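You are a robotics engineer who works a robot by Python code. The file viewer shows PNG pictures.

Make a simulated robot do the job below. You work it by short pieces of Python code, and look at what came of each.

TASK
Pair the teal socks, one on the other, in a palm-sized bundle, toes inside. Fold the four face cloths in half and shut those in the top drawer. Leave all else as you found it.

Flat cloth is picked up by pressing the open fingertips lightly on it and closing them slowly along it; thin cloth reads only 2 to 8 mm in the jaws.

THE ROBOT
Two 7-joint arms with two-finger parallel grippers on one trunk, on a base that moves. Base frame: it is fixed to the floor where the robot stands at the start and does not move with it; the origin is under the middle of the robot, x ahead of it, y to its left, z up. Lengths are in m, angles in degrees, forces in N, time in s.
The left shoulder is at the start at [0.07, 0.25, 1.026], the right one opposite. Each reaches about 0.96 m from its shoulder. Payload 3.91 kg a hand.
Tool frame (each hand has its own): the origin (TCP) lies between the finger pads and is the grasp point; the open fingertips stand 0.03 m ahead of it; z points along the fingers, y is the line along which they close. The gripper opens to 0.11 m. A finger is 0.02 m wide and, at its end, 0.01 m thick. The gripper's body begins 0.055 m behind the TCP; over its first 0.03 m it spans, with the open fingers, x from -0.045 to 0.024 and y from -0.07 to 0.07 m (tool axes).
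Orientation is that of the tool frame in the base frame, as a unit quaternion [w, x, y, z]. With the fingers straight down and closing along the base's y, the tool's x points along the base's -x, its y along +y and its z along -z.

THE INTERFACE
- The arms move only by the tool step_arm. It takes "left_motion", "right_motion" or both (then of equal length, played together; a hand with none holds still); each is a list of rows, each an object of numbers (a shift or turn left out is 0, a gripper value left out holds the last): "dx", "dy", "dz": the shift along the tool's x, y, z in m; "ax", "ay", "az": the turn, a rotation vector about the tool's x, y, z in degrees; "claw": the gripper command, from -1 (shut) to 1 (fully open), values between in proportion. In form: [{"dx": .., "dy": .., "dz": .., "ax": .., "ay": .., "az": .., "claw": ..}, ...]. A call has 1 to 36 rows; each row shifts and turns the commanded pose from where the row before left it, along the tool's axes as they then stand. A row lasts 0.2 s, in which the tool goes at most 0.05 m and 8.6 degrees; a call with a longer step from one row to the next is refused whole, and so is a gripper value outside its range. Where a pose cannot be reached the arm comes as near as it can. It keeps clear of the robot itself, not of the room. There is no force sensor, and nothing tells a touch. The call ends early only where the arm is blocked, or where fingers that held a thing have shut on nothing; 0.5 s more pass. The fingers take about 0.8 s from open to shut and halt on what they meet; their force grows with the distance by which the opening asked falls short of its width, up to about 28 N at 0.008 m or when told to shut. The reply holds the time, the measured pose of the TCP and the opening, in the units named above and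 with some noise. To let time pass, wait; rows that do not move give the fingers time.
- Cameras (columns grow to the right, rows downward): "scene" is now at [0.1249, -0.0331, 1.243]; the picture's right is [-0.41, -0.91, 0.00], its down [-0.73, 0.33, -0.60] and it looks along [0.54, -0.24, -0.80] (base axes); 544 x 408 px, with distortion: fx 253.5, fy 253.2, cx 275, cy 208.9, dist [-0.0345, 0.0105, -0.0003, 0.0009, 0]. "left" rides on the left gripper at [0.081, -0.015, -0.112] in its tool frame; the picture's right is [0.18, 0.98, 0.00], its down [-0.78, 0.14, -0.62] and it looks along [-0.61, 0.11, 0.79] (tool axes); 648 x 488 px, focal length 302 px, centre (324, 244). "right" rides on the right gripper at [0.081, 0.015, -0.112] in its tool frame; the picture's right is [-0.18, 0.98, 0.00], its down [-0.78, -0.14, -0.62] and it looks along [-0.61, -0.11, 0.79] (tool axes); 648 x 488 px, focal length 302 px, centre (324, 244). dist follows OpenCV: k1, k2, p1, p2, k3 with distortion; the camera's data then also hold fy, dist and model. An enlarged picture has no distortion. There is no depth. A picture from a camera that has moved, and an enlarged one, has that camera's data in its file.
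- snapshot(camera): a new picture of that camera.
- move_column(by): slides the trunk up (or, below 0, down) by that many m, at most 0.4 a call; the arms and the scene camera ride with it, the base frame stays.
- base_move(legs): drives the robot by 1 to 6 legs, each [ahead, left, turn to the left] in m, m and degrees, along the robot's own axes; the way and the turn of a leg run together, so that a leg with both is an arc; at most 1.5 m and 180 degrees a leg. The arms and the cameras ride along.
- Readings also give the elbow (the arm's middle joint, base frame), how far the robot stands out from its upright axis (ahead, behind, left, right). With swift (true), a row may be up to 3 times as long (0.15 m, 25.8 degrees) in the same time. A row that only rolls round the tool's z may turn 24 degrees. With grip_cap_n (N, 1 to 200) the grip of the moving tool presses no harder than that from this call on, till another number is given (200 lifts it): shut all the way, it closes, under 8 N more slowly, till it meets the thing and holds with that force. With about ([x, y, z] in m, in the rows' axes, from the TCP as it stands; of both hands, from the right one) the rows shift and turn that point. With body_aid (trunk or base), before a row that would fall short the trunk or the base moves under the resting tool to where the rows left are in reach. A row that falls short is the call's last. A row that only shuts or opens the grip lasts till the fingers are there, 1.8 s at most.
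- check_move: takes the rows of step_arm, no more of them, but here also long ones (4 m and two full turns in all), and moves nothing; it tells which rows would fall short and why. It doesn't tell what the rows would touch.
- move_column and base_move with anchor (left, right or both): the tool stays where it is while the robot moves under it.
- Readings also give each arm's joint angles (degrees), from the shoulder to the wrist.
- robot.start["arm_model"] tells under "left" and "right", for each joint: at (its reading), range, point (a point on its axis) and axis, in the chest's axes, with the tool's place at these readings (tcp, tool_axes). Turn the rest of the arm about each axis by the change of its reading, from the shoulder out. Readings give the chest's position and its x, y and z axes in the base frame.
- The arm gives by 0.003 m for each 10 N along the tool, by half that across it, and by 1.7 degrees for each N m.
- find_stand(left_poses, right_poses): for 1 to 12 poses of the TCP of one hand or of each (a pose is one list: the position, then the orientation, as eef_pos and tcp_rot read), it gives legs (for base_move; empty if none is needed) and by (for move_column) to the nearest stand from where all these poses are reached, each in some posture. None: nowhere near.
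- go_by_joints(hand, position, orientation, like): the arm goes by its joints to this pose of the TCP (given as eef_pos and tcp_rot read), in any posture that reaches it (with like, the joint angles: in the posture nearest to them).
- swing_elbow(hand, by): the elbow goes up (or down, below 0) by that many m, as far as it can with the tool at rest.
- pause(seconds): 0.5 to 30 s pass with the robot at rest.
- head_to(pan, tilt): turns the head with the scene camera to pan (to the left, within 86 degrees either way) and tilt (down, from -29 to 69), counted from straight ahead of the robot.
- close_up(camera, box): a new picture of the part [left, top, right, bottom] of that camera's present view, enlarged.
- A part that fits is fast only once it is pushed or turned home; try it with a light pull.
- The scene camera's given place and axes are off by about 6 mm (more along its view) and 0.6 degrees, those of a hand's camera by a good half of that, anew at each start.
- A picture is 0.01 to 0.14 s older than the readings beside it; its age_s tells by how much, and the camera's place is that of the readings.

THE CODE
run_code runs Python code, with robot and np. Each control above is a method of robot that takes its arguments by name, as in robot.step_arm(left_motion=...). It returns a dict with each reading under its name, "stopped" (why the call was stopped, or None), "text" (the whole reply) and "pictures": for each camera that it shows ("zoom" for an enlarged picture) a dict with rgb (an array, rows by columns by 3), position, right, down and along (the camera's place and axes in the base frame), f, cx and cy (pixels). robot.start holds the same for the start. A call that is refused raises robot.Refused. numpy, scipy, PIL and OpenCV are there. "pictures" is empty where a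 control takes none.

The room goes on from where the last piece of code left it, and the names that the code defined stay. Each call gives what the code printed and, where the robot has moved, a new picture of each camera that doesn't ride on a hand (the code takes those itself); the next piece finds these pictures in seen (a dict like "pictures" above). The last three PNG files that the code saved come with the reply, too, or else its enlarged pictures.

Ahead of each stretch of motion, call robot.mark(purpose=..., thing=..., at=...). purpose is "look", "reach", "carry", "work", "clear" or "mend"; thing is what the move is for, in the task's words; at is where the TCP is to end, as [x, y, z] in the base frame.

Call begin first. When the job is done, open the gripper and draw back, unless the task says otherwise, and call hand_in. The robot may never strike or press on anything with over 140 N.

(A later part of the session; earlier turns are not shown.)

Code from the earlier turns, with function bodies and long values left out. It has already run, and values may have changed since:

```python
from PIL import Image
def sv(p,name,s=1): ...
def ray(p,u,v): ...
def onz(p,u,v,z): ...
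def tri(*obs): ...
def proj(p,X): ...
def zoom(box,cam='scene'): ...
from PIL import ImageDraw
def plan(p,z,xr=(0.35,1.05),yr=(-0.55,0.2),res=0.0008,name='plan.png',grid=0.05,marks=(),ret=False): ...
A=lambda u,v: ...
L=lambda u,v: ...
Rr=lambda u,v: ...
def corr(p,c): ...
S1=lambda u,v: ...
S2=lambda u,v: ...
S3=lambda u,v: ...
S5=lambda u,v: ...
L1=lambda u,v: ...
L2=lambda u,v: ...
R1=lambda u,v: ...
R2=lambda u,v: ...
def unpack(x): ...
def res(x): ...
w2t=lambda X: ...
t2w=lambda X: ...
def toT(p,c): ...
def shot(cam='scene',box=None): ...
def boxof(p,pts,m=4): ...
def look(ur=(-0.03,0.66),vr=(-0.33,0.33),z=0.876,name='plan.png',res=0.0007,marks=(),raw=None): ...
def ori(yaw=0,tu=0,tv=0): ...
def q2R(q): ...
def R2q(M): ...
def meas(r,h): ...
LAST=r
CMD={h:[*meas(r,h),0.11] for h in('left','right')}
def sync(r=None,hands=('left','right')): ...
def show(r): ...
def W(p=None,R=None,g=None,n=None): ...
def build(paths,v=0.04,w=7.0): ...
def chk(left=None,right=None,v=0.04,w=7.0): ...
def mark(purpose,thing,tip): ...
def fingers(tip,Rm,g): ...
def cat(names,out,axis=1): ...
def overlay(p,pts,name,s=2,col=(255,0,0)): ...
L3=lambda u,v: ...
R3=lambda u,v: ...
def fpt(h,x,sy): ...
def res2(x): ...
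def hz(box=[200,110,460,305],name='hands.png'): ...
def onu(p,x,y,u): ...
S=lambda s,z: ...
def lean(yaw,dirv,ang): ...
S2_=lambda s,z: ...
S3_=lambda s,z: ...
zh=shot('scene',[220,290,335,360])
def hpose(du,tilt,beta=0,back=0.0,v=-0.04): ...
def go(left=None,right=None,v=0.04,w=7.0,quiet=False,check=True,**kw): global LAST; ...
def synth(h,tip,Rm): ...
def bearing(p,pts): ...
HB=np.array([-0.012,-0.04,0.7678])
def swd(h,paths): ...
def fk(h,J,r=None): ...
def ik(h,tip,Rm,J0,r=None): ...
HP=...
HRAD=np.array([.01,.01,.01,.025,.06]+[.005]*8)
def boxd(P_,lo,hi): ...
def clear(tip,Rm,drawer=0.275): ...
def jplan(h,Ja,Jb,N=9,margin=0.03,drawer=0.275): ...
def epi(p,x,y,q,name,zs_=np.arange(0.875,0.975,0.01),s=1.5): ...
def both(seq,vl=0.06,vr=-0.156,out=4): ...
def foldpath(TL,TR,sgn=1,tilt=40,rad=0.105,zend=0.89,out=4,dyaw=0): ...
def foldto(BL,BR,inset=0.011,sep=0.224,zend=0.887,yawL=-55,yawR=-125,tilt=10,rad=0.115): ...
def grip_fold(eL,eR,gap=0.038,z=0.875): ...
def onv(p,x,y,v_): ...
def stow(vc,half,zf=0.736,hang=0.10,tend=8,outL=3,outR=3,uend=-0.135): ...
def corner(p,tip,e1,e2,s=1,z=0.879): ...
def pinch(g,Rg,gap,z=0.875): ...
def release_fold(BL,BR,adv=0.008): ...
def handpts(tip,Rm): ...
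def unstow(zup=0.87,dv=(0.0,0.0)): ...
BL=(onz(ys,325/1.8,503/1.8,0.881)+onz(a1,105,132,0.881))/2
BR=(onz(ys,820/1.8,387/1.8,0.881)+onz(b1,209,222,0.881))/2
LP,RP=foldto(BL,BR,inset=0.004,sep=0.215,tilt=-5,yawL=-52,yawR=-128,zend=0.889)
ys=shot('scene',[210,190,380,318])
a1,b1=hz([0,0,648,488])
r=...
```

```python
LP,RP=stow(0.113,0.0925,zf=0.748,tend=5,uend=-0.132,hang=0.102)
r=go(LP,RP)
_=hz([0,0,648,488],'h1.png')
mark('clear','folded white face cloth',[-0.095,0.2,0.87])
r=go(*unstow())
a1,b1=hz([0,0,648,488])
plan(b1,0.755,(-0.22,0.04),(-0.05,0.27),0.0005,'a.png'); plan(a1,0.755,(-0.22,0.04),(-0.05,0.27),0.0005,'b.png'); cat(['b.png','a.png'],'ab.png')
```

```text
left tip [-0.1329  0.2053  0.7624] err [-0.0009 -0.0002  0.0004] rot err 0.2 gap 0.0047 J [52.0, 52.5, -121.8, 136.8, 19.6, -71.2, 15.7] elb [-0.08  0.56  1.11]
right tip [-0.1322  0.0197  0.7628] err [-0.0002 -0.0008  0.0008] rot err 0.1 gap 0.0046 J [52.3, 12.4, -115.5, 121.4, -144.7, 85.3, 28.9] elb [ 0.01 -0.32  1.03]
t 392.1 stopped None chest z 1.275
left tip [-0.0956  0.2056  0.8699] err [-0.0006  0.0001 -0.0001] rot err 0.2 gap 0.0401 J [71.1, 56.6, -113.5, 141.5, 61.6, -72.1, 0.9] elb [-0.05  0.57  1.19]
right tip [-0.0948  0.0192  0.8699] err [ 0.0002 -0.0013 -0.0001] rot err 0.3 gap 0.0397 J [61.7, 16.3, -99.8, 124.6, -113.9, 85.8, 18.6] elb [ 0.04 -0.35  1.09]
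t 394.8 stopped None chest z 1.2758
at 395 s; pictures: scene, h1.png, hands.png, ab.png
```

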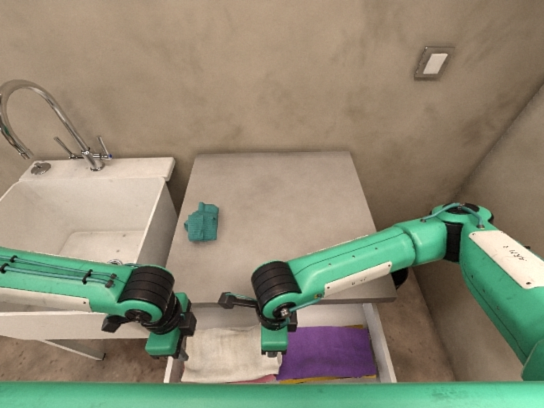

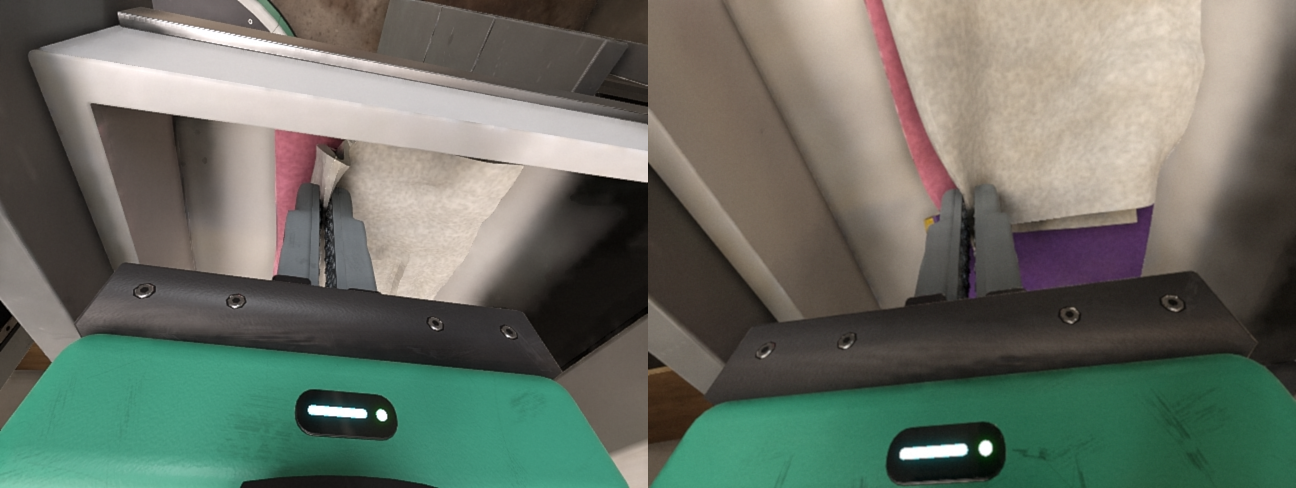

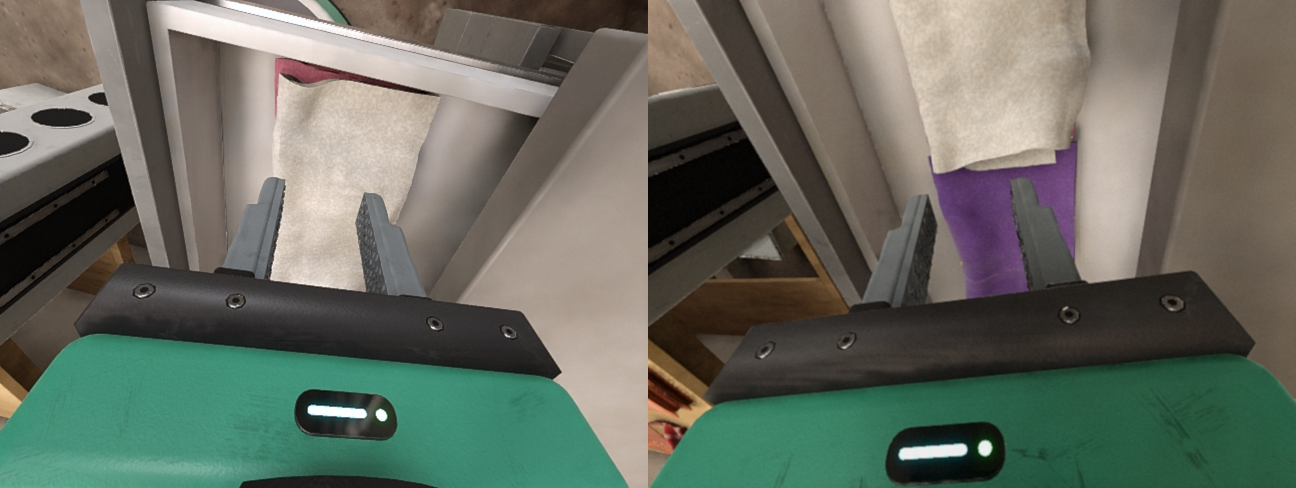

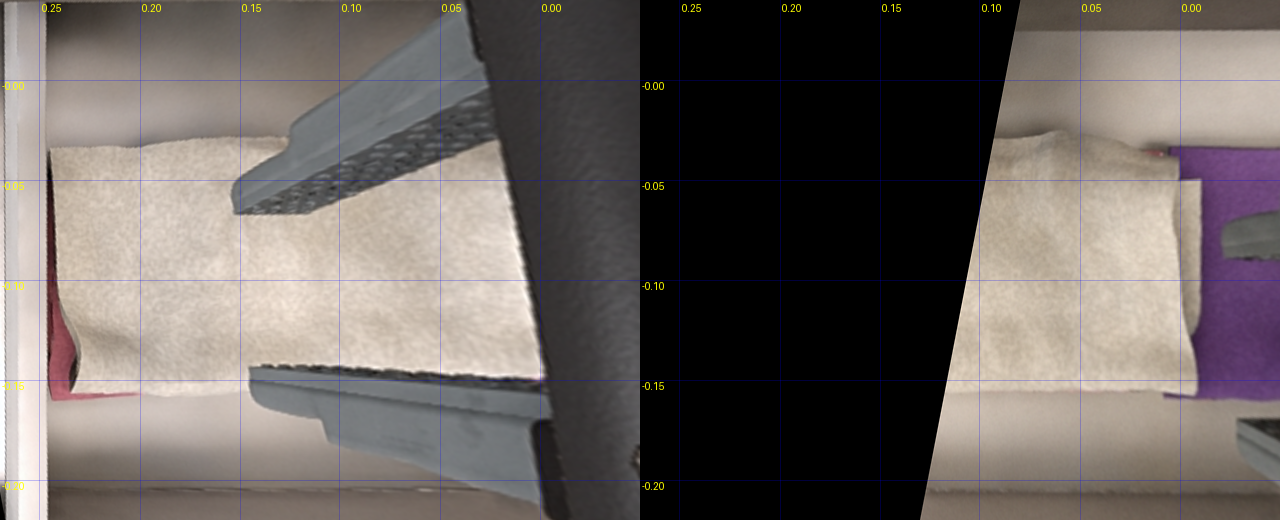

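```python
sync()
def pushpath(vp,out):
    return [W([-0.19,vp*0.6,0.868],ori(-90,-22,out),0.0,n=3),W([-0.272,vp,0.855],ori(-90,-20,out),n=3),W([-0.272,vp,0.80],ori(-90,0,out),n=3),
            W([-0.2,vp,0.795],ori(-90,12,out),n=3),W([-0.09,vp,0.793],ori(-90,40,out),n=4),W([0.0,vp,0.792],ori(-90,60,out),n=4),W([0.022,vp,0.792],n=3)]
LP=[W([-0.04,0.22,0.935],ori(-90,-18,-3)),W([0.06,0.3,1.03],ori(-70,-5,-3),0.08)]
for vp,out in[(-0.02,5),(-0.04,15),(-0.04,30),(0.0,15)]:
    print(vp,out,end=' '); chk(LP,pushpath(vp,out))
```

```text
-0.02 5 25 rows: right hand would fall short: row 6, 7, 8, 9, 10, 11, 12 (row 6: the arm would meet the robot's body; short by 0.005 m and 0.0 degrees; another posture of the arm reaches the last pose; with body_aid the robot looks for a place from which the rows are in reach)
-0.04 15 25 rows: right hand would fall short: row 7, 8, 9, 10, 11, 12, 18, 19, 20, 21, 22 (row 7: the arm would meet the robot's body; short by 0.014 m and 0.0 degrees; another posture of the arm reaches the last pose; with body_aid the robot looks for a place from which the rows are in reach)
-0.04 30 27 rows: right hand would fall short: row 13, 14, 17, 18, 19, 20, 21, 22, 23, 24 (row 13: joint 5 at its end (1 is at the shoulder); short by 0.013 m and 6.0 degrees; another posture of the arm reaches the last pose; with body_aid the robot looks for a place from which the rows are in reach)
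0.0 15 25 rows: right hand would fall short: row 7, 8, 9, 10, 11, 12, 20, 21, 22 (row 7: the arm would meet the robot's body; short by 0.014 m and 0.0 degrees; another posture of the arm reaches the last pose; with body_aid the robot looks for a place from which the rows are in reach)
at 395 s; pictures: scene
```

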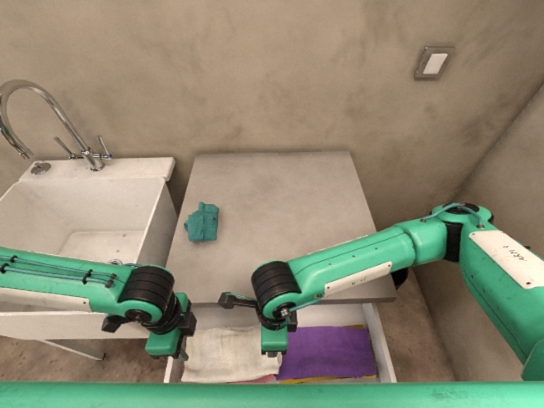

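```python
def shifted(P_,dz): return [W(None if x['p'] is None else x['p']-[0,0,dz],x['R'],x['g'],x['n']) for x in P_]
for dz,vp,out in[(0.08,-0.02,5),(0.12,-0.02,5),(0.08,-0.04,0),(0.12,-0.05,0),(0.12,-0.02,-8)]:
    print(dz,vp,out,end=' '); chk(None,shifted(pushpath(vp,out),dz))
```

```text
0.08 -0.02 5 24 rows: right hand would fall short: row 16, 17, 18, 19, 20, 21 (row 16: joint 3, 5 at its end (1 is at the shoulder); short by 0.016 m and 5.0 degrees; another posture of the arm reaches the last pose; with body_aid the robot looks for a place from which the rows are in reach)
0.12 -0.02 5 25 rows: right hand would fall short: row 16, 17, 18, 19, 20, 21, 22 (row 16: joint 3, 5 at its end (1 is at the shoulder); short by 0.016 m and 5.0 degrees; another posture of the arm reaches the last pose; with body_aid the robot looks for a place from which the rows are in reach)
0.08 -0.04 0 24 rows: right hand would fall short: row 17, 18, 19, 20, 21 (row 17: joint 3, 5 at its end (1 is at the shoulder); short by 0.022 m and 7.0 degrees; another posture of the arm reaches the last pose; with body_aid the robot looks for a place from which the rows are in reach)
0.12 -0.05 0 25 rows: right hand would fall short: row 16, 17, 18, 19, 20, 21, 22 (row 16: joint 3, 5 at its end (1 is at the shoulder); short by 0.005 m and 2.0 degrees; another posture of the arm reaches the last pose; with body_aid the robot looks for a place from which the rows are in reach)
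0.12 -0.02 -8 24 rows: right hand would fall short: row 19, 20, 21 (row 19: joint 3, 5 at its end (1 is at the shoulder); short by 0.018 m and 4.0 degrees; another posture of the arm reaches the last pose; with body_aid the robot looks for a place from which the rows are in reach)
at 395 s; pictures: scene
```

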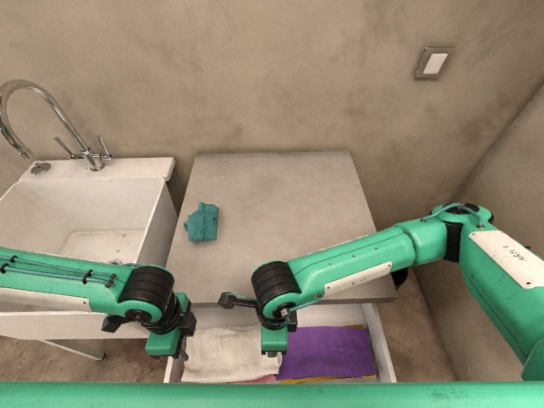

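```python
def pushL(vp,out,t0=0):
    return [W([-0.19,0.12,0.868],ori(-90,-22,-out),0.0,n=3),W([-0.272,vp,0.855],ori(-90,-22,-out),n=3),W([-0.272,vp,0.80],ori(-90,t0,-out),n=3),
            W([-0.2,vp,0.795],ori(-90,t0+10,-out),n=3),W([-0.09,vp,0.793],ori(-90,36,-out),n=4),W([0.0,vp,0.792],ori(-90,60,-out),n=4),W([0.022,vp,0.792],n=3)]
RPw=[W([-0.04,-0.1,0.94],ori(-90,-18,3)),W([0.06,-0.28,1.03],ori(-70,-5,3),0.08)]
for dz,vp,out,t0 in[(0,0.045,5,0),(0,0.045,20,0),(0,0.045,10,-15),(0,0.045,30,-8),(0.08,0.045,5,0)]:
    print(dz,vp,out,t0,end=' '); chk(shifted(pushL(vp,out,t0),dz),RPw)
```

```text
0 0.045 5 0 28 rows: left hand would fall short: row 8, 9, 10, 11, 12, 13, 14 (row 8: the arm would meet the robot's body; short by 0.015 m and 0.0 degrees; the last pose is in reach with the trunk moved by 0.05 m; with body_aid the robot looks for a place from which the rows are in reach)
0 0.045 20 0 28 rows: left hand would fall short: row 6, 11, 12, 13, 14 (row 6: joint 4 at its end (1 is at the shoulder); short by 0.017 m and 0.0 degrees; another posture of the arm reaches the last pose; with body_aid the robot looks for a place from which the rows are in reach)
0 0.045 10 -15 29 rows: left hand would fall short: row 8, 9, 10, 11 (row 8: the arm would meet the robot's body; short by 0.015 m and 0.0 degrees; another posture of the arm reaches the last pose; with body_aid the robot looks for a place from which the rows are in reach)
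0 0.045 30 -8 29 rows: left hand would fall short: row 8 (row 8: joint 4 at its end (1 is at the shoulder); short by 0.024 m and 0.0 degrees; another posture of the arm reaches the last pose; with body_aid the robot looks for a place from which the rows are in reach)
0.08 0.045 5 0 28 rows: every row is in reach
at 395 s; pictures: scene
```

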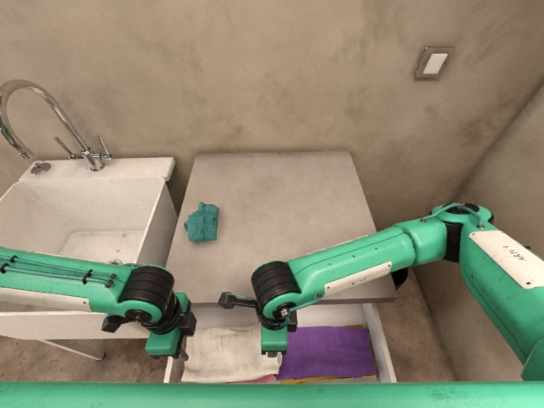

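```python
import inspect
print(RPw)
print(CMD)
print({k:v for k,v in LAST.items() if k not in ('pictures','text')})
print(HB)
p=shot('scene'); sv(p,'s.png',2)
```

```text
[{'p': array([-0.04, -0.1 ,  0.94]), 'R': array([[ 0.0082,  0.9511, -0.3089],
       [ 0.9986,  0.0082,  0.0515],
       [ 0.0515, -0.3089, -0.9497]]), 'g': None, 'n': None}, {'p': array([ 0.06, -0.28,  1.03]), 'R': array([[-0.3386,  0.9369, -0.0871],
       [ 0.9376,  0.3437,  0.0523],
       [ 0.0789, -0.064 , -0.9948]]), 'g': 0.08, 'n': None}]
{'left': [array([-0.0956,  0.2056,  0.8699]), array([[-0.0029,  0.985 , -0.1724],
       [ 0.9985, -0.0067, -0.0547],
       [-0.0551, -0.1723, -0.9835]]), np.float64(0.04)], 'right': [array([-0.0948,  0.0192,  0.8699]), array([[ 0.0061,  0.9846, -0.1745],
       [ 0.9989,  0.0023,  0.0476],
       [ 0.0473, -0.1746, -0.9835]]), np.float64(0.04)]}
{'stopped': None, 't': 394.8, 'left_eef_pos': [0.3316, -0.0486, 0.8994], 'left_tcp_rot': [-0.032, 0.618, 0.781, -0.085], 'left_finger_gap': 0.0401, 'left_joint angles': [71.1, 56.6, -113.5, 141.5, 61.6, -72.1, 0.9], 'left_elbow': [0.283, 0.3149, 1.1919], 'right_eef_pos': [0.3764, -0.2327, 0.8994], 'right_tcp_rot': [-0.073, 0.618, 0.781, -0.054], 'right_finger_gap': 0.0397, 'right_joint angles': [61.7, 16.3, -99.8, 124.6, -113.9, 85.8, 18.6], 'right_elbow': [0.5899, -0.5581, 1.0881], "left joints allow a turn about the tool's z of": [180.0, -180.0], "right joints allow a turn about the tool's z of": [170.0, -200.0], 'trunk travel left (down, up)': [-0.71, 0.23], 'robot x, y, heading': [0.1163, -0.3048, 12.0], 'stands out': [0.5, 0.29, 0.65, 0.42], 'chest position': [0.1205, -0.3046, 1.2758], 'chest axes': [[0.9786, 0.2058, -0.003], [-0.2058, 0.9786, -0.001], [0.0027, 0.0016, 1.0]], 'head pan, tilt': [0.1, 50.1]}
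[-0.012  -0.04    0.7678]
at 395 s; pictures: s.png
```

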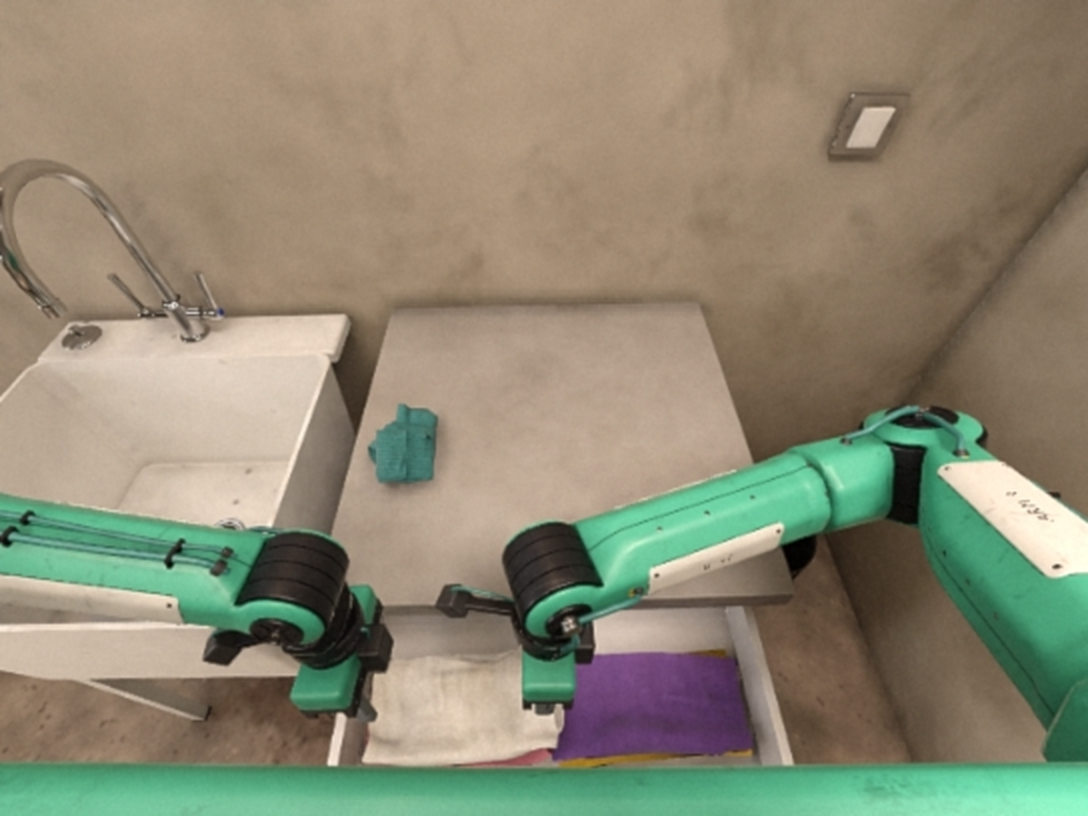

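```python
mark('reach','top drawer',[-0.272,0.045,0.80])
LAST=robot.move_column(by=0.09); sync(); show(LAST)
print(LAST['text'][:200]); print(LAST['chest position'])
PL=pushL(0.045,5,0)
chk(left=PL)
RP2=[W([-0.04,-0.1,1.0],RPw[0]['R'],n=3),W([0.06,-0.28,1.10],RPw[1]['R'],0.11,n=6)]
chk(left=PL[:3],right=RP2)
```

```text
left tip [-0.0957  0.2054  0.9595] err [0. 0. 0.] rot err 0.0 gap 0.0401 J [71.9, 56.3, -114.5, 141.5, 61.6, -71.6, 1.3] elb [-0.05  0.57  1.28]
right tip [-0.0939  0.0199  0.9594] err [0. 0. 0.] rot err 0.0 gap 0.0397 J [61.7, 16.3, -99.9, 124.5, -113.9, 85.7, 18.5] elb [ 0.04 -0.35  1.18]
t 396.4 stopped None chest z 1.3655
t: 396.4
left_eef_pos: [0.3316, -0.0488, 0.989]
left_tcp_rot: [-0.032, 0.618, 0.781, -0.085]
left_finger_gap: 0.0401
left_joint angles: [71.9, 56.3, -114.5, 141.5, 61.6, -71.6, 1.3]
left_elbow: [0.285
[0.1209, -0.3043, 1.3655]
25 rows: every row is in reach
15 rows: every row is in reach
at 396 s; pictures: scene
```

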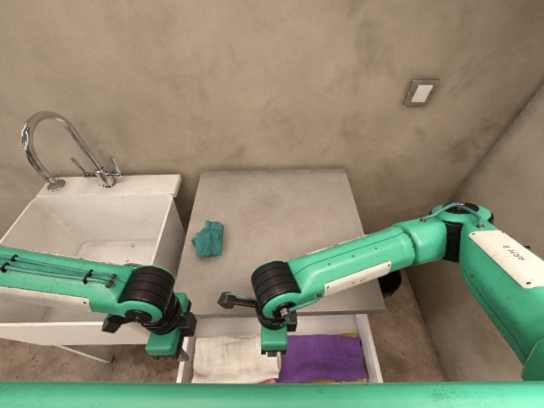

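```python
mark('reach','top drawer',[-0.272,0.045,0.80])
PL[1]['n']=4
go(left=PL[:3],right=RP2)
p=shot('left'); sv(p,'l.png',1.5)
```

```text
left tip [-0.2725  0.0451  0.8008] err [-0.0005  0.0001  0.0008] rot err 0.3 gap 0.0 J [37.3, 18.9, -126.3, 124.8, 16.8, -84.0, 37.5] elb [-0.06  0.36  1.05]
right tip [ 0.059  -0.2803  1.1003] err [-0.001  -0.0003  0.0003] rot err 0.3 gap 0.11 J [79.4, 65.1, -85.6, 127.7, -91.0, 88.2, -49.0] elb [-0.12 -0.6   1.33]
t 400.5 stopped None chest z 1.3647
at 400 s; pictures: scene, l.png
```

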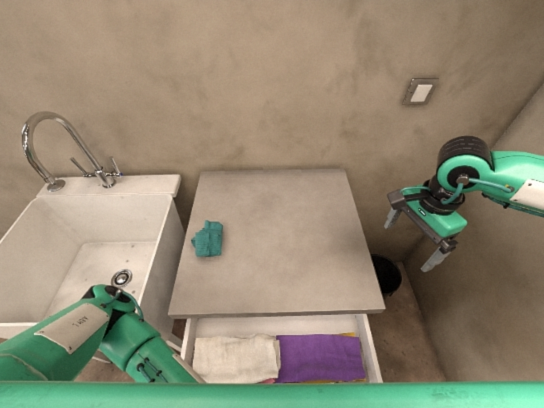

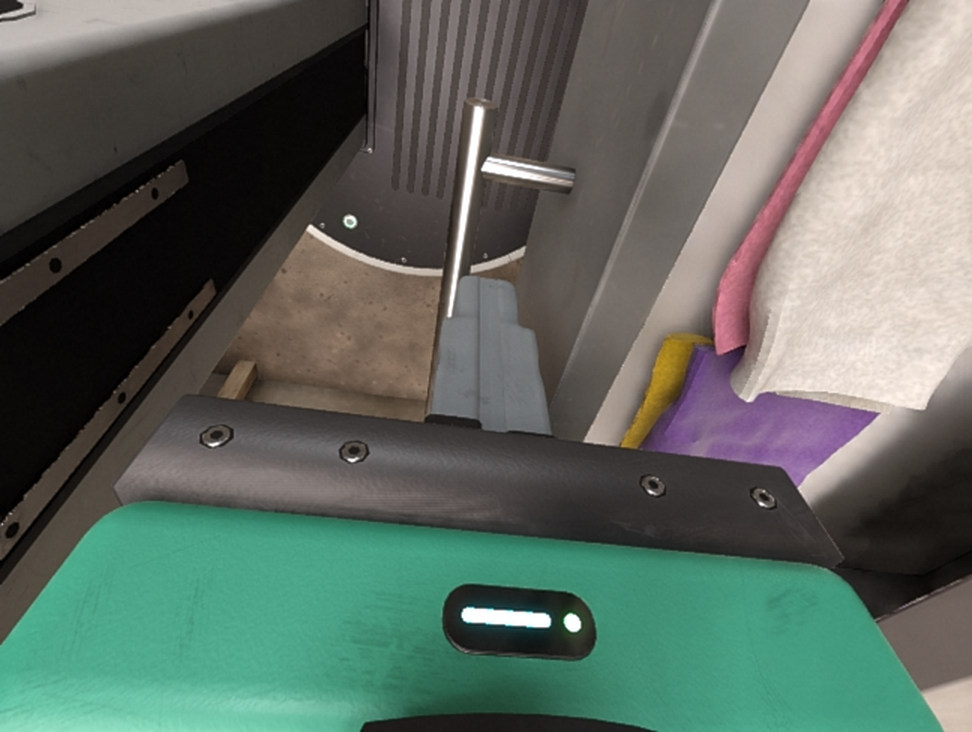

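```python
mark('work','top drawer',[0.018,0.045,0.792])
P=[dict(x) for x in PL[3:]]
P[0]['n']=4; P[1]['n']=5; P[2]['n']=5; P[3]=W([0.018,0.045,0.792],n=3)
go(left=P)
p=shot('left'); sv(p,'l.png',1.5)
```

```text
left tip [0.0179 0.0451 0.7922] err [-0.0001  0.0001  0.0002] rot err 0.1 gap 0.0 J [37.8, 21.1, -120.3, 102.7, -31.4, -93.0, 32.6] elb [-0.05  0.38  1.06]
right tip [ 0.059  -0.2802  1.1003] err [-0.001  -0.0002  0.0003] rot err 0.3 gap 0.11 J [79.3, 65.1, -85.6, 127.8, -91.0, 88.2, -49.0] elb [-0.12 -0.6   1.33]
t 404.3 stopped None chest z 1.3651
at 404 s; pictures: scene, l.png
```

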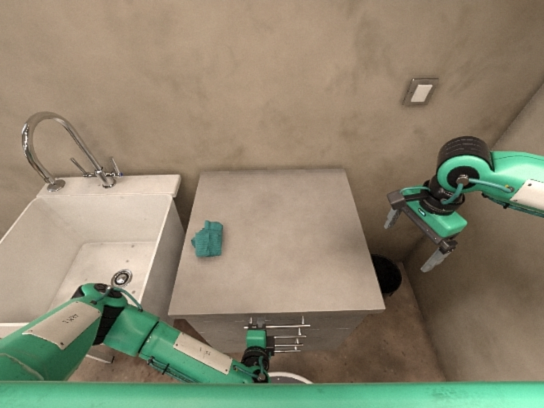

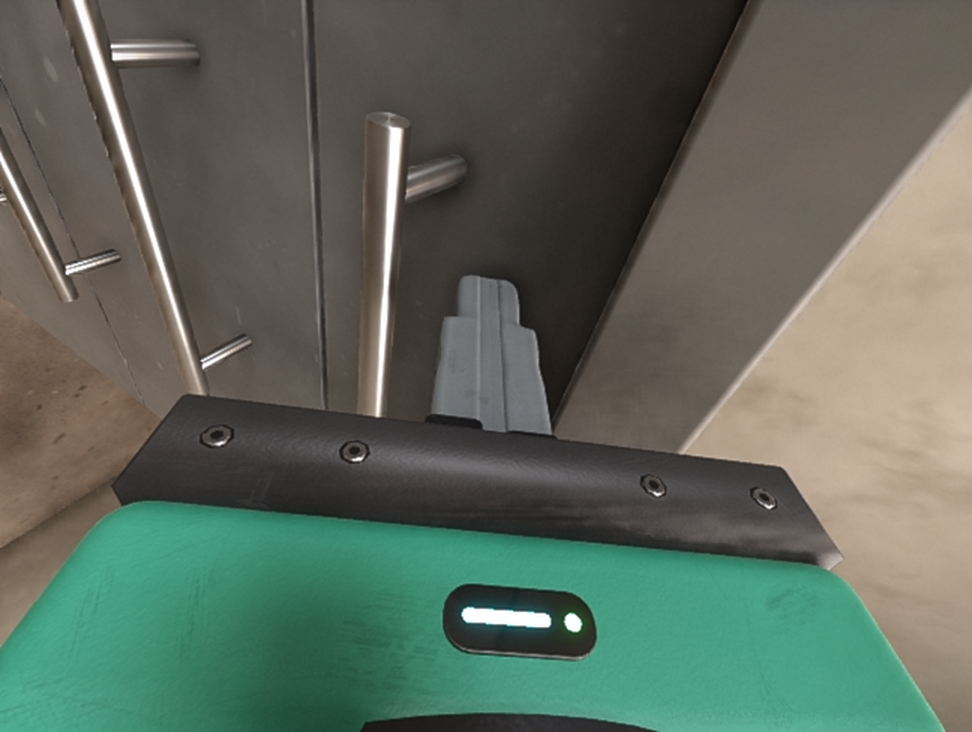

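```python
z=shot('left',[120,100,340,290]); sv(z,'z.png',1)
z2=shot('scene',[220,290,335,360]); sv(z2,'z2.png',1); sv(zh,'z0.png',1); cat(['z0.png','z2.png'],'zz.png')
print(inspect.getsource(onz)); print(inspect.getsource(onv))
pl=shot('left')
print('handle top end', onv(pl,(386/1.5,120/1.5),0.102), onz(pl,(386/1.5,120/1.5),0.768))
```

```text
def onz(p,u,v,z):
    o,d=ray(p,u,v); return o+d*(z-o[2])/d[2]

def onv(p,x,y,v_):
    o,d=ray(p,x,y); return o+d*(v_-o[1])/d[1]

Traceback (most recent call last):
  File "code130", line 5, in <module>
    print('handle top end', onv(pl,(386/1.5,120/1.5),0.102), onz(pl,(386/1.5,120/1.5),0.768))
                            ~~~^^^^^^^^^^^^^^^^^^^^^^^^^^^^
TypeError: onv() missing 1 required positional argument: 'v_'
at 404 s; pictures: z.png, zz.png
```

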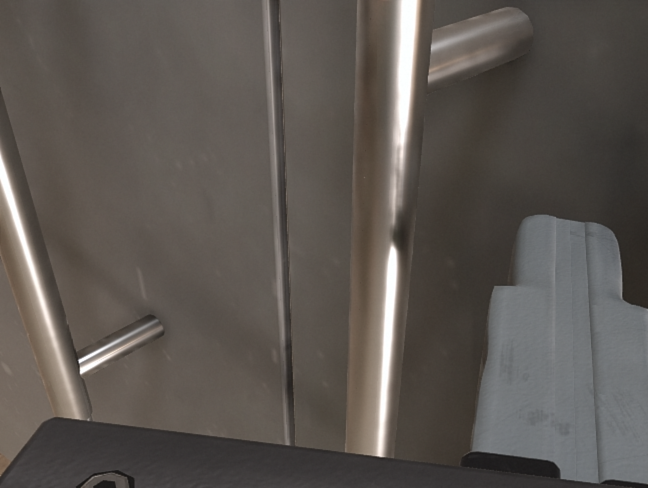

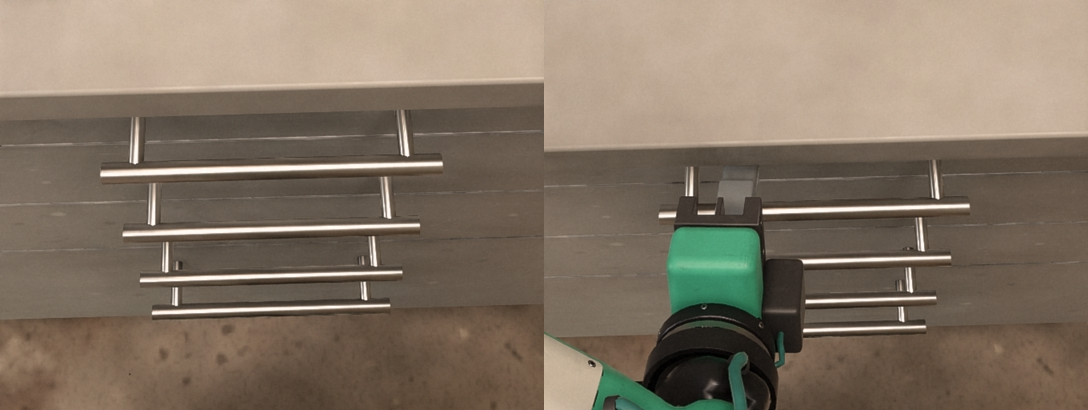

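```python
print(z2['rgb'].shape, zh['rgb'].shape)
# handle right ends in both zooms
for nm,p,pts in (('before',zh,[(441,163),(419,227),(402,273),(389,305)]),('now',z2,[(969-544,208),(951-544,259),(936-544,298),(926-544,326)])):
    print(nm,[np.round(onv(p,x,y,-0.097),4) for x,y in pts])
    print(nm,'on z',np.round(onz(p,*pts[0],0.768),4))
print('left cam: handle end', onv(pl,386/1.5,120/1.5,0.102), onz(pl,386/1.5,120/1.5,0.768), 'post foot', onz(pl,462/1.5,166/1.5,0.768))
print('slab edge before',onz(zh,272,85,0.875),'now',onz(z2,272,141,0.875))
```

```text
(410, 544, 3) (410, 544, 3)
before [array([-0.0106, -0.097 ,  0.7692]), array([-0.012 , -0.097 ,  0.6327]), array([-0.0115, -0.097 ,  0.4974]), array([-0.0091, -0.097 ,  0.3696])]
before on z [-0.0102 -0.0972  0.768 ]
now [array([-0.0133, -0.097 ,  0.773 ]), array([-0.0134, -0.097 ,  0.6392]), array([-0.0114, -0.097 ,  0.4988]), array([-0.0111, -0.097 ,  0.3819])]
now on z [-0.012  -0.0976  0.768 ]
left cam: handle end [-0.0149  0.102   0.7683] [-0.0146  0.1019  0.768 ] post foot [0.0256 0.0837 0.768 ]
slab edge before [-0.      0.0014  0.875 ] now [-0.0007  0.0003  0.875 ]
at 404 s; pictures: none, as the robot has not moved
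```

```python
mark('work','top drawer',[0.026,0.045,0.792])
go(left=[W([0.026,0.045,0.792],n=3)])
pl2=shot('left'); sv(pl2,'l.png',1.5)
z3=shot('scene',[220,290,335,360]); sv(z2,'z0.png',1); sv(z3,'z2.png',1); cat(['z0.png','z2.png'],'zz.png')
BK=[W([-0.045,0.06,0.825],ori(-90,50,-5),n=3),W([-0.075,0.13,0.92],ori(-90,25,-5),0.04,n=4),W([-0.05,0.26,1.06],ori(-90,5,-5),0.11,n=5)]
chk(left=BK)
rows,poses=build({'left':BK})
for p_,R_,g_ in poses['left']: print(np.round(p_,3), round(float(clear(p_,R_,0.0).min()),3), round(g_,3))
```

```text
left tip [0.0254 0.0454 0.7921] err [-0.0006  0.0004  0.0001] rot err 0.3 gap 0.0 J [38.3, 21.3, -119.9, 102.5, -30.9, -92.2, 32.5] elb [-0.05  0.38  1.06]
right tip [ 0.0592 -0.2801  1.1003] err [-0.0008 -0.0001  0.0003] rot err 0.3 gap 0.11 J [79.3, 65.1, -85.6, 127.8, -91.0, 88.2, -49.0] elb [-0.12 -0.6   1.33]
t 405.3 stopped None chest z 1.3651
12 rows: left hand would fall short: row 8, 9, 10, 11, 12 (row 8: joint 4 at its end (1 is at the shoulder); short by 0.02 m and 2.0 degrees; the last pose is in reach with the trunk moved by 0.1 m; with body_aid the robot looks for a place from which the rows are in reach)
[-0.003  0.047  0.8  ] -0.026 0.0
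[-0.028  0.053  0.811] -0.003 0.0
[-0.045  0.06   0.825] 0.012 0.0
[-0.056  0.071  0.843] 0.008 0.01
[-0.066  0.088  0.867] -0.031 0.02
[-0.073  0.109  0.894] -0.056 0.03
[-0.075  0.13   0.92 ] -0.038 0.04
[-0.074  0.152  0.946] -0.023 0.054
[-0.072  0.176  0.973] -0.006 0.068
[-0.067  0.202  1.001] 0.014 0.082
[-0.06  0.23  1.03] 0.032 0.096
[-0.05  0.26  1.06] 0.055 0.11
at 405 s; pictures: scene, l.png, zz.png
```

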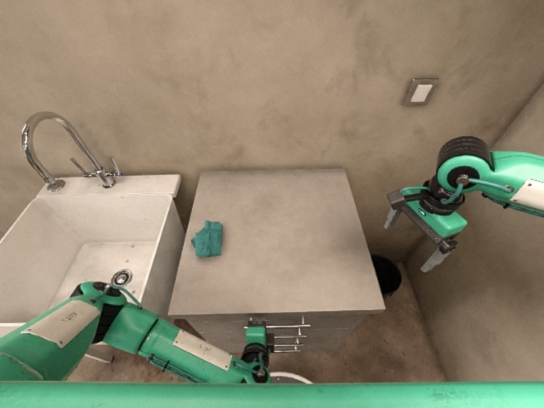

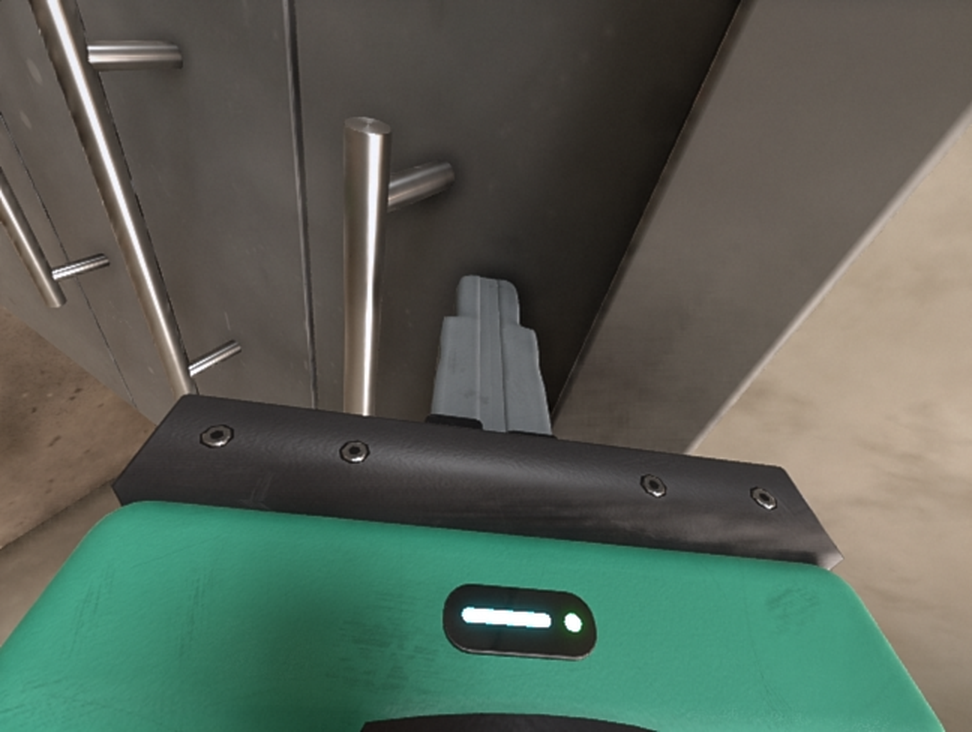

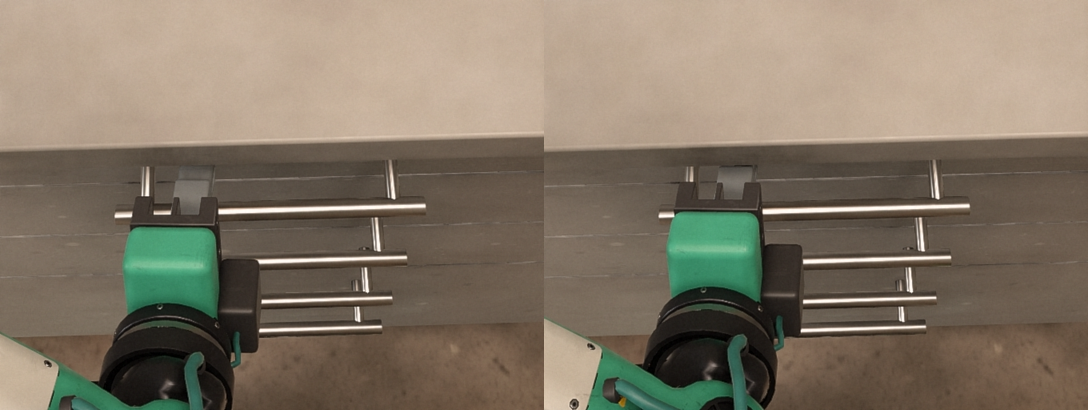

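```python
def cl2(tip,Rm):
    P_=tip+HP@Rm.T
    B=[([0.026,-.285,0],[.58,.285,.835]),([0,-.3,.834],[.58,.3,.875]),([-.56,-.1,0],[-.43,.11,1.4]),([-.5,-.2,1.16],[-.19,.21,1.5])]
    return [round(float((boxd(P_,*b_)-HRAD).min()),3) for b_ in B]
cands={'a':[W([-0.045,0.055,0.825],ori(-90,54,-5),n=3),W([-0.11,0.09,0.87],ori(-90,40,-5),0.11,n=5)],
       'b':[W([-0.05,0.055,0.82],ori(-90,52,-5),n=3),W([-0.13,0.10,0.86],ori(-90,30,-5),0.11,n=5)],
       'c':[W([-0.05,0.06,0.825],ori(-90,50,-5),n=3),W([-0.12,0.14,0.90],ori(-90,20,-5),0.11,n=6)]}
for k,BK in cands.items():
    print(k); chk(left=BK)
    rows,poses=build({'left':BK})
    for p_,R_,g_ in poses['left']: print('  ',np.round(p_,3), cl2(p_,R_), round(g_,3))
print(HP.round(3),HRAD)
```

```text
a
8 rows: every row is in reach
   [-0.001  0.047  0.804] [-0.002, -0.009, 0.183, 0.181] 0.0
   [-0.025  0.051  0.815] [0.023, -0.004, 0.163, 0.163] 0.0
   [-0.045  0.055  0.825] [0.044, 0.014, 0.147, 0.146] 0.0
   [-0.062  0.06   0.835] [0.061, 0.03, 0.137, 0.128] 0.022
   [-0.077  0.066  0.844] [0.077, 0.044, 0.128, 0.11] 0.044
   [-0.091  0.073  0.853] [0.092, 0.056, 0.122, 0.093] 0.066
   [-0.102  0.081  0.862] [0.104, 0.067, 0.119, 0.077] 0.088
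   [-0.11  0.09  0.87] [0.113, 0.075, 0.119, 0.062] 0.11
b
8 rows: every row is in reach
   [-0.002  0.047  0.802] [-0.001, -0.007, 0.183, 0.18] 0.0
   [-0.028  0.051  0.811] [0.024, -0.002, 0.163, 0.162] 0.0
   [-0.05   0.055  0.82 ] [0.046, 0.018, 0.147, 0.145] 0.0
   [-0.069  0.061  0.829] [0.064, 0.036, 0.138, 0.124] 0.022
   [-0.088  0.068  0.837] [0.082, 0.052, 0.132, 0.104] 0.044
   [-0.104  0.077  0.845] [0.098, 0.067, 0.128, 0.084] 0.066
   [-0.118  0.088  0.853] [0.111, 0.079, 0.127, 0.067] 0.088
   [-0.13  0.1   0.86] [0.123, 0.09, 0.13, 0.05] 0.11
c
9 rows: every row is in reach
   [-0.003  0.048  0.803] [0.0, -0.008, 0.183, 0.177] 0.0
   [-0.03   0.054  0.814] [0.025, -0.001, 0.164, 0.156] 0.0
   [-0.05   0.06   0.825] [0.046, 0.017, 0.152, 0.134] 0.0
   [-0.066  0.068  0.837] [0.063, 0.032, 0.148, 0.108] 0.018
   [-0.082  0.078  0.849] [0.079, 0.045, 0.147, 0.083] 0.037
   [-0.096  0.091  0.861] [0.094, 0.057, 0.148, 0.059] 0.055
   [-0.107  0.106  0.874] [0.107, 0.068, 0.154, 0.037] 0.073
   [-0.115  0.122  0.887] [0.118, 0.078, 0.164, 0.015] 0.092
   [-0.12  0.14  0.9 ] [0.127, 0.085, 0.18, -0.006] 0.11
[[ 0.     0.     0.   ]
 [ 0.     0.035  0.   ]
 [ 0.    -0.035  0.   ]
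 [ 0.1    0.015 -0.142]
 [ 0.     0.    -0.22 ]
 [-0.045 -0.07  -0.085]
 [-0.045 -0.07  -0.15 ]
 [-0.045  0.07  -0.085]
 [-0.045  0.07  -0.15 ]
 [ 0.024 -0.07  -0.085]
 [ 0.024 -0.07  -0.15 ]
 [ 0.024  0.07  -0.085]
 [ 0.024  0.07  -0.15 ]] [0.01  0.01  0.01  0.025 0.06  0.005 0.005 0.005 0.005 0.005 0.005 0.005
 0.005]
at 405 s; pictures: scene
```

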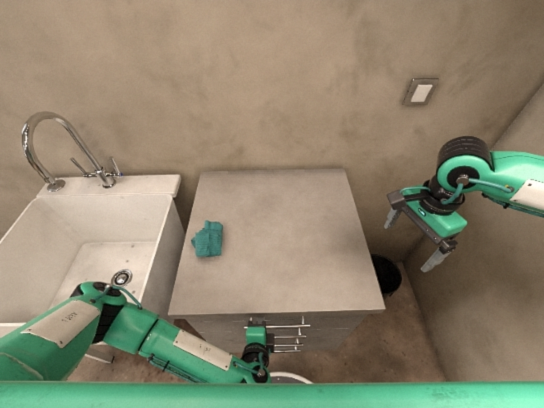

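```python
mark('clear','top drawer',[-0.13,0.10,0.86])
go(left=cands['b'])
z4=shot('scene',[220,290,335,360]); sv(z4,'z2.png',1); sv(zh,'z0.png',1); cat(['z0.png','z2.png'],'zz.png')
zs=shot('scene',[175,205,245,270]); sv(zs,'socks.png',1.5)
p=shot('left'); sv(p,'l.png',1.5)
```

```text
left tip [-0.1306  0.1001  0.8607] err [-0.0006  0.0001  0.0007] rot err 0.3 gap 0.1099 J [35.7, 33.0, -119.1, 133.1, -12.1, -97.3, 24.7] elb [-0.08  0.45  1.08]
right tip [ 0.059  -0.2799  1.1001] err [-0.001   0.0001  0.0001] rot err 0.3 gap 0.11 J [79.4, 65.1, -85.6, 127.7, -91.0, 88.2, -49.0] elb [-0.12 -0.6   1.33]
t 407.4 stopped None chest z 1.3647
at 407 s; pictures: scene, zz.png, socks.png, l.png
```

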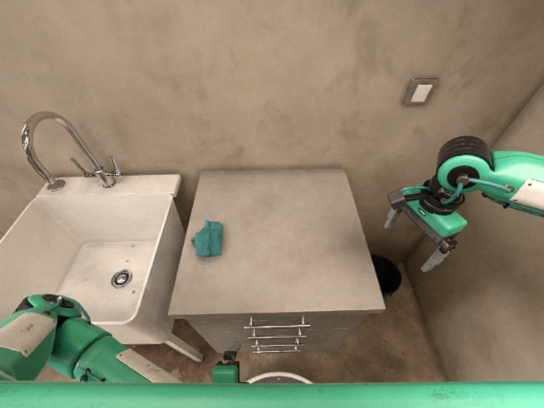

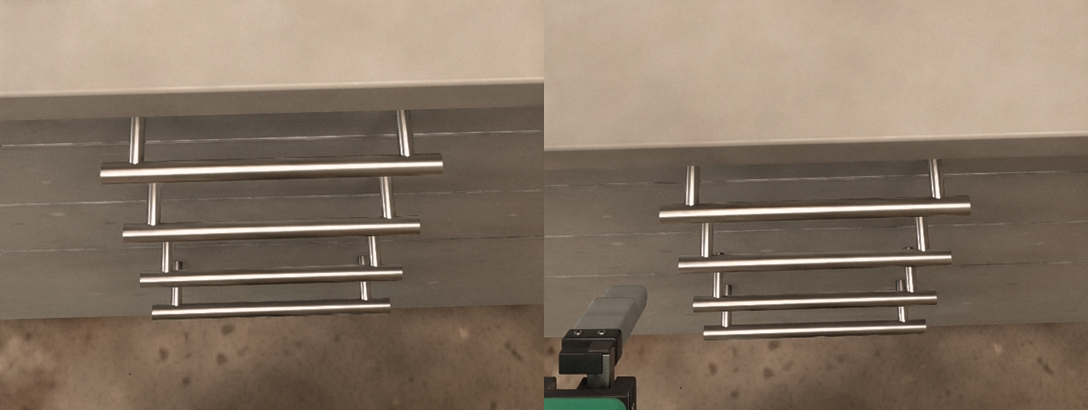

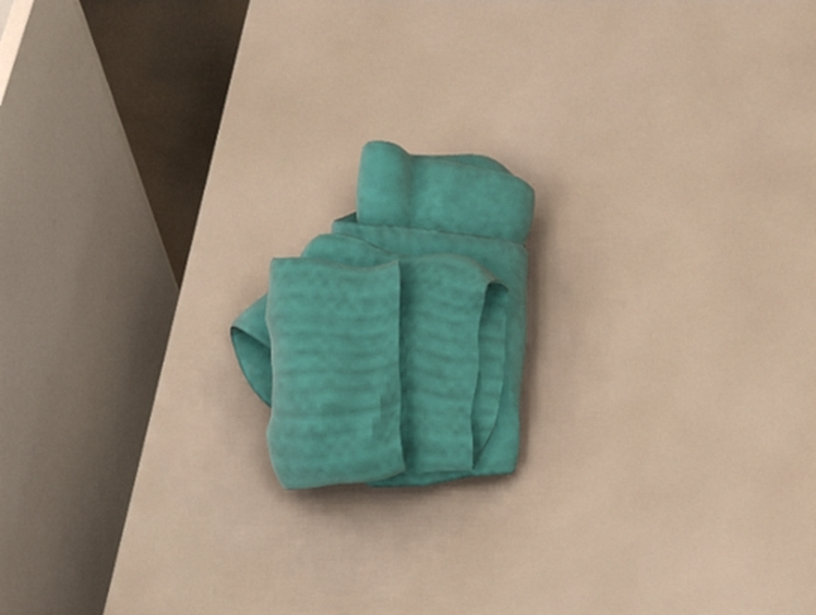

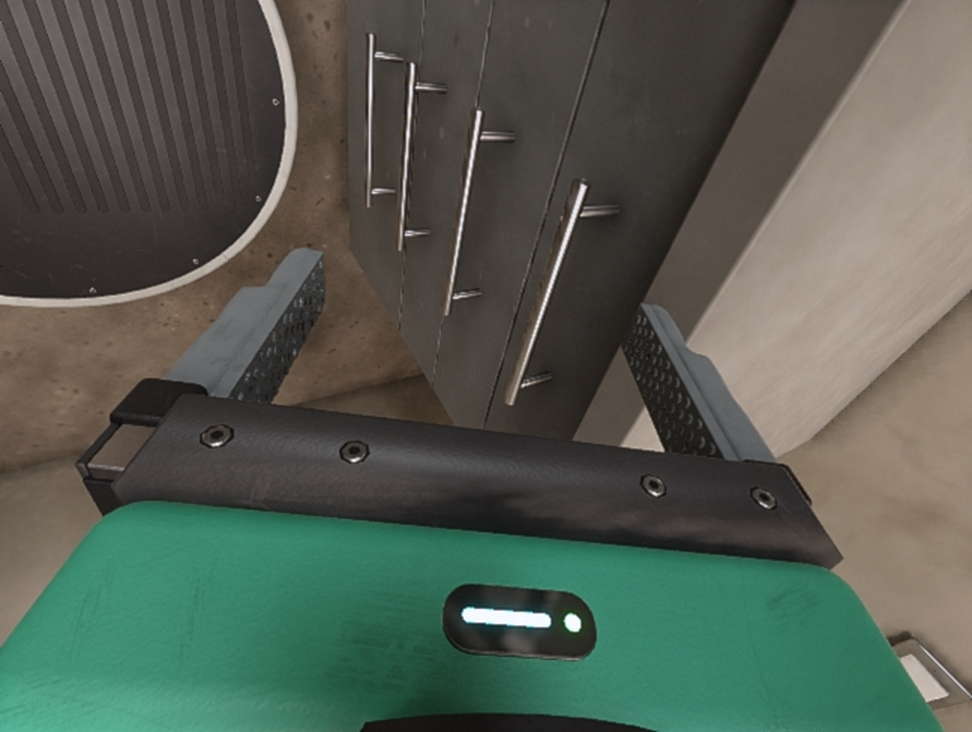

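```python
pr=shot('right'); c=proj(pr,np.array([[0.22,0.215,0.9]]))[0]; print(c)
if 40<c[0]<608 and 40<c[1]<448:
    zr=shot('right',[c[0]-55,c[1]-42,c[0]+55,c[1]+42]); sv(zr,'r.png',1.5)
else: sv(pr,'r.png',1.5)
for nm,(x,y),z in [('back fold',(450,155),0.89),('back left',(375,142),0.90),('front bottom',(440,482),0.878),('front top',(330,485),0.915),('right',(527,330),0.885),('left',(232,330),0.89)]:
    print(nm,np.round(onz(zs,x/1.5,y/1.5,z),3))
```

```text
[ 1966.6704 -3033.6461]
back fold [0.301 0.208 0.89 ]
back left [0.3   0.232 0.9  ]
front bottom [0.174 0.197 0.878]
front top [0.153 0.221 0.915]
right [0.228 0.173 0.885]
left [0.228 0.273 0.89 ]
at 407 s; pictures: r.png
```

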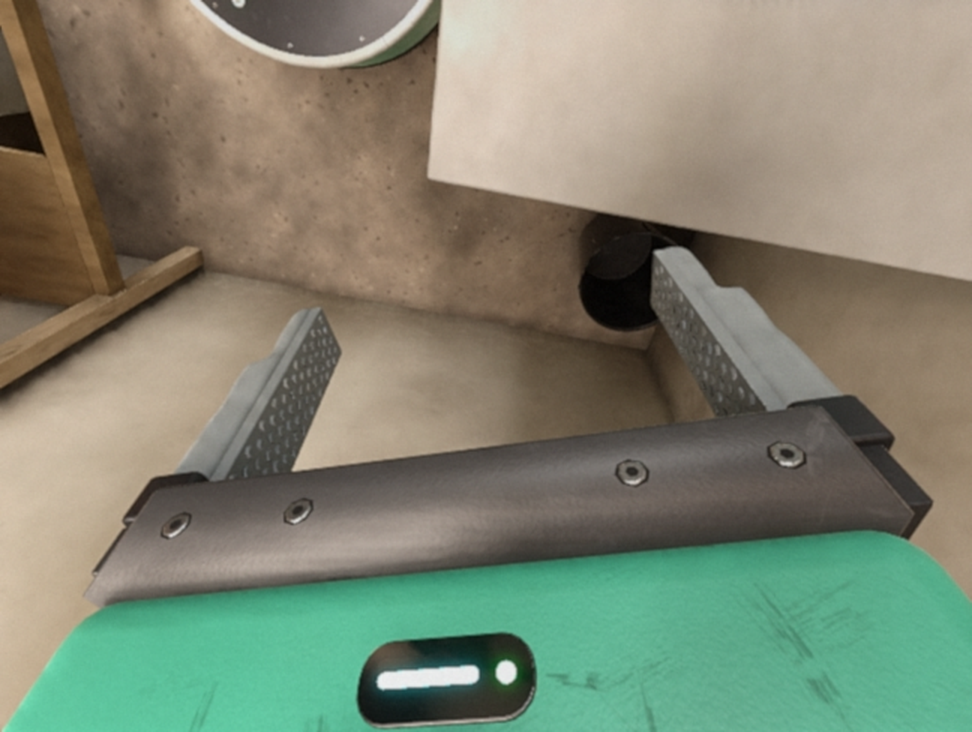

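```python
found=[]
for k,v_ in list(globals().items()):
    if isinstance(v_,dict) and 'rgb' in v_ and 'position' in v_:
        try:
            c=proj(v_,np.array([[0.22,0.215,0.9]]))[0]; H,Wd=v_['rgb'].shape[:2]
            dep=np.dot(np.array([0.22,0.215,0.9])-np.array(v_['position']),v_['along'])
            if dep>0 and 0<c[0]<Wd and 0<c[1]<H:
                px=v_['rgb'][int(c[1]),int(c[0])].astype(int)
                if px[1]>px[0]+20: found.append(k); print(k,np.round(v_['position'],3),round(v_['f']),px)
        except Exception as e: pass
tiles=[]
for k in found[-20:]:
    v_=globals()[k]; c=proj(v_,np.array([[0.22,0.215,0.9]]))[0]
    dep=np.dot(np.array([0.22,0.215,0.9])-np.array(v_['position']),v_['along']); r=v_['f']*0.12/dep
    im=Image.fromarray(v_['rgb']).crop((int(c[0]-r),int(c[1]-r),int(c[0]+r),int(c[1]+r))).resize((260,260),Image.LANCZOS)
    ImageDraw.Draw(im).text((4,4),k,fill=(255,0,0)); tiles.append(np.array(im))
while len(tiles)%5: tiles.append(np.zeros((260,260,3),np.uint8))
Image.fromarray(np.vstack([np.hstack(tiles[i:i+5]) for i in range(0,len(tiles),5)])).save('old.png')
```

```text
q0 [-0.221  0.005  1.494] 460 [ 76 122 113]
a [0.051 0.282 1.05 ] 302 [ 74 113 108]
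l2 [0.059 0.02  1.279] 302 [ 65 117 114]
zs [-0.22   0.006  1.582] 1585 [ 83 141 130]
zl_ [0.145 0.289 1.146] 889 [48 92 91]
a3 [0.051 0.282 1.05 ] 302 [ 74 113 108]
zp [-0.218  0.007  1.491] 825 [ 60 110 100]
zw [-0.217  0.009  1.492] 981 [ 81 138 128]
at 407 s; pictures: old.png
```

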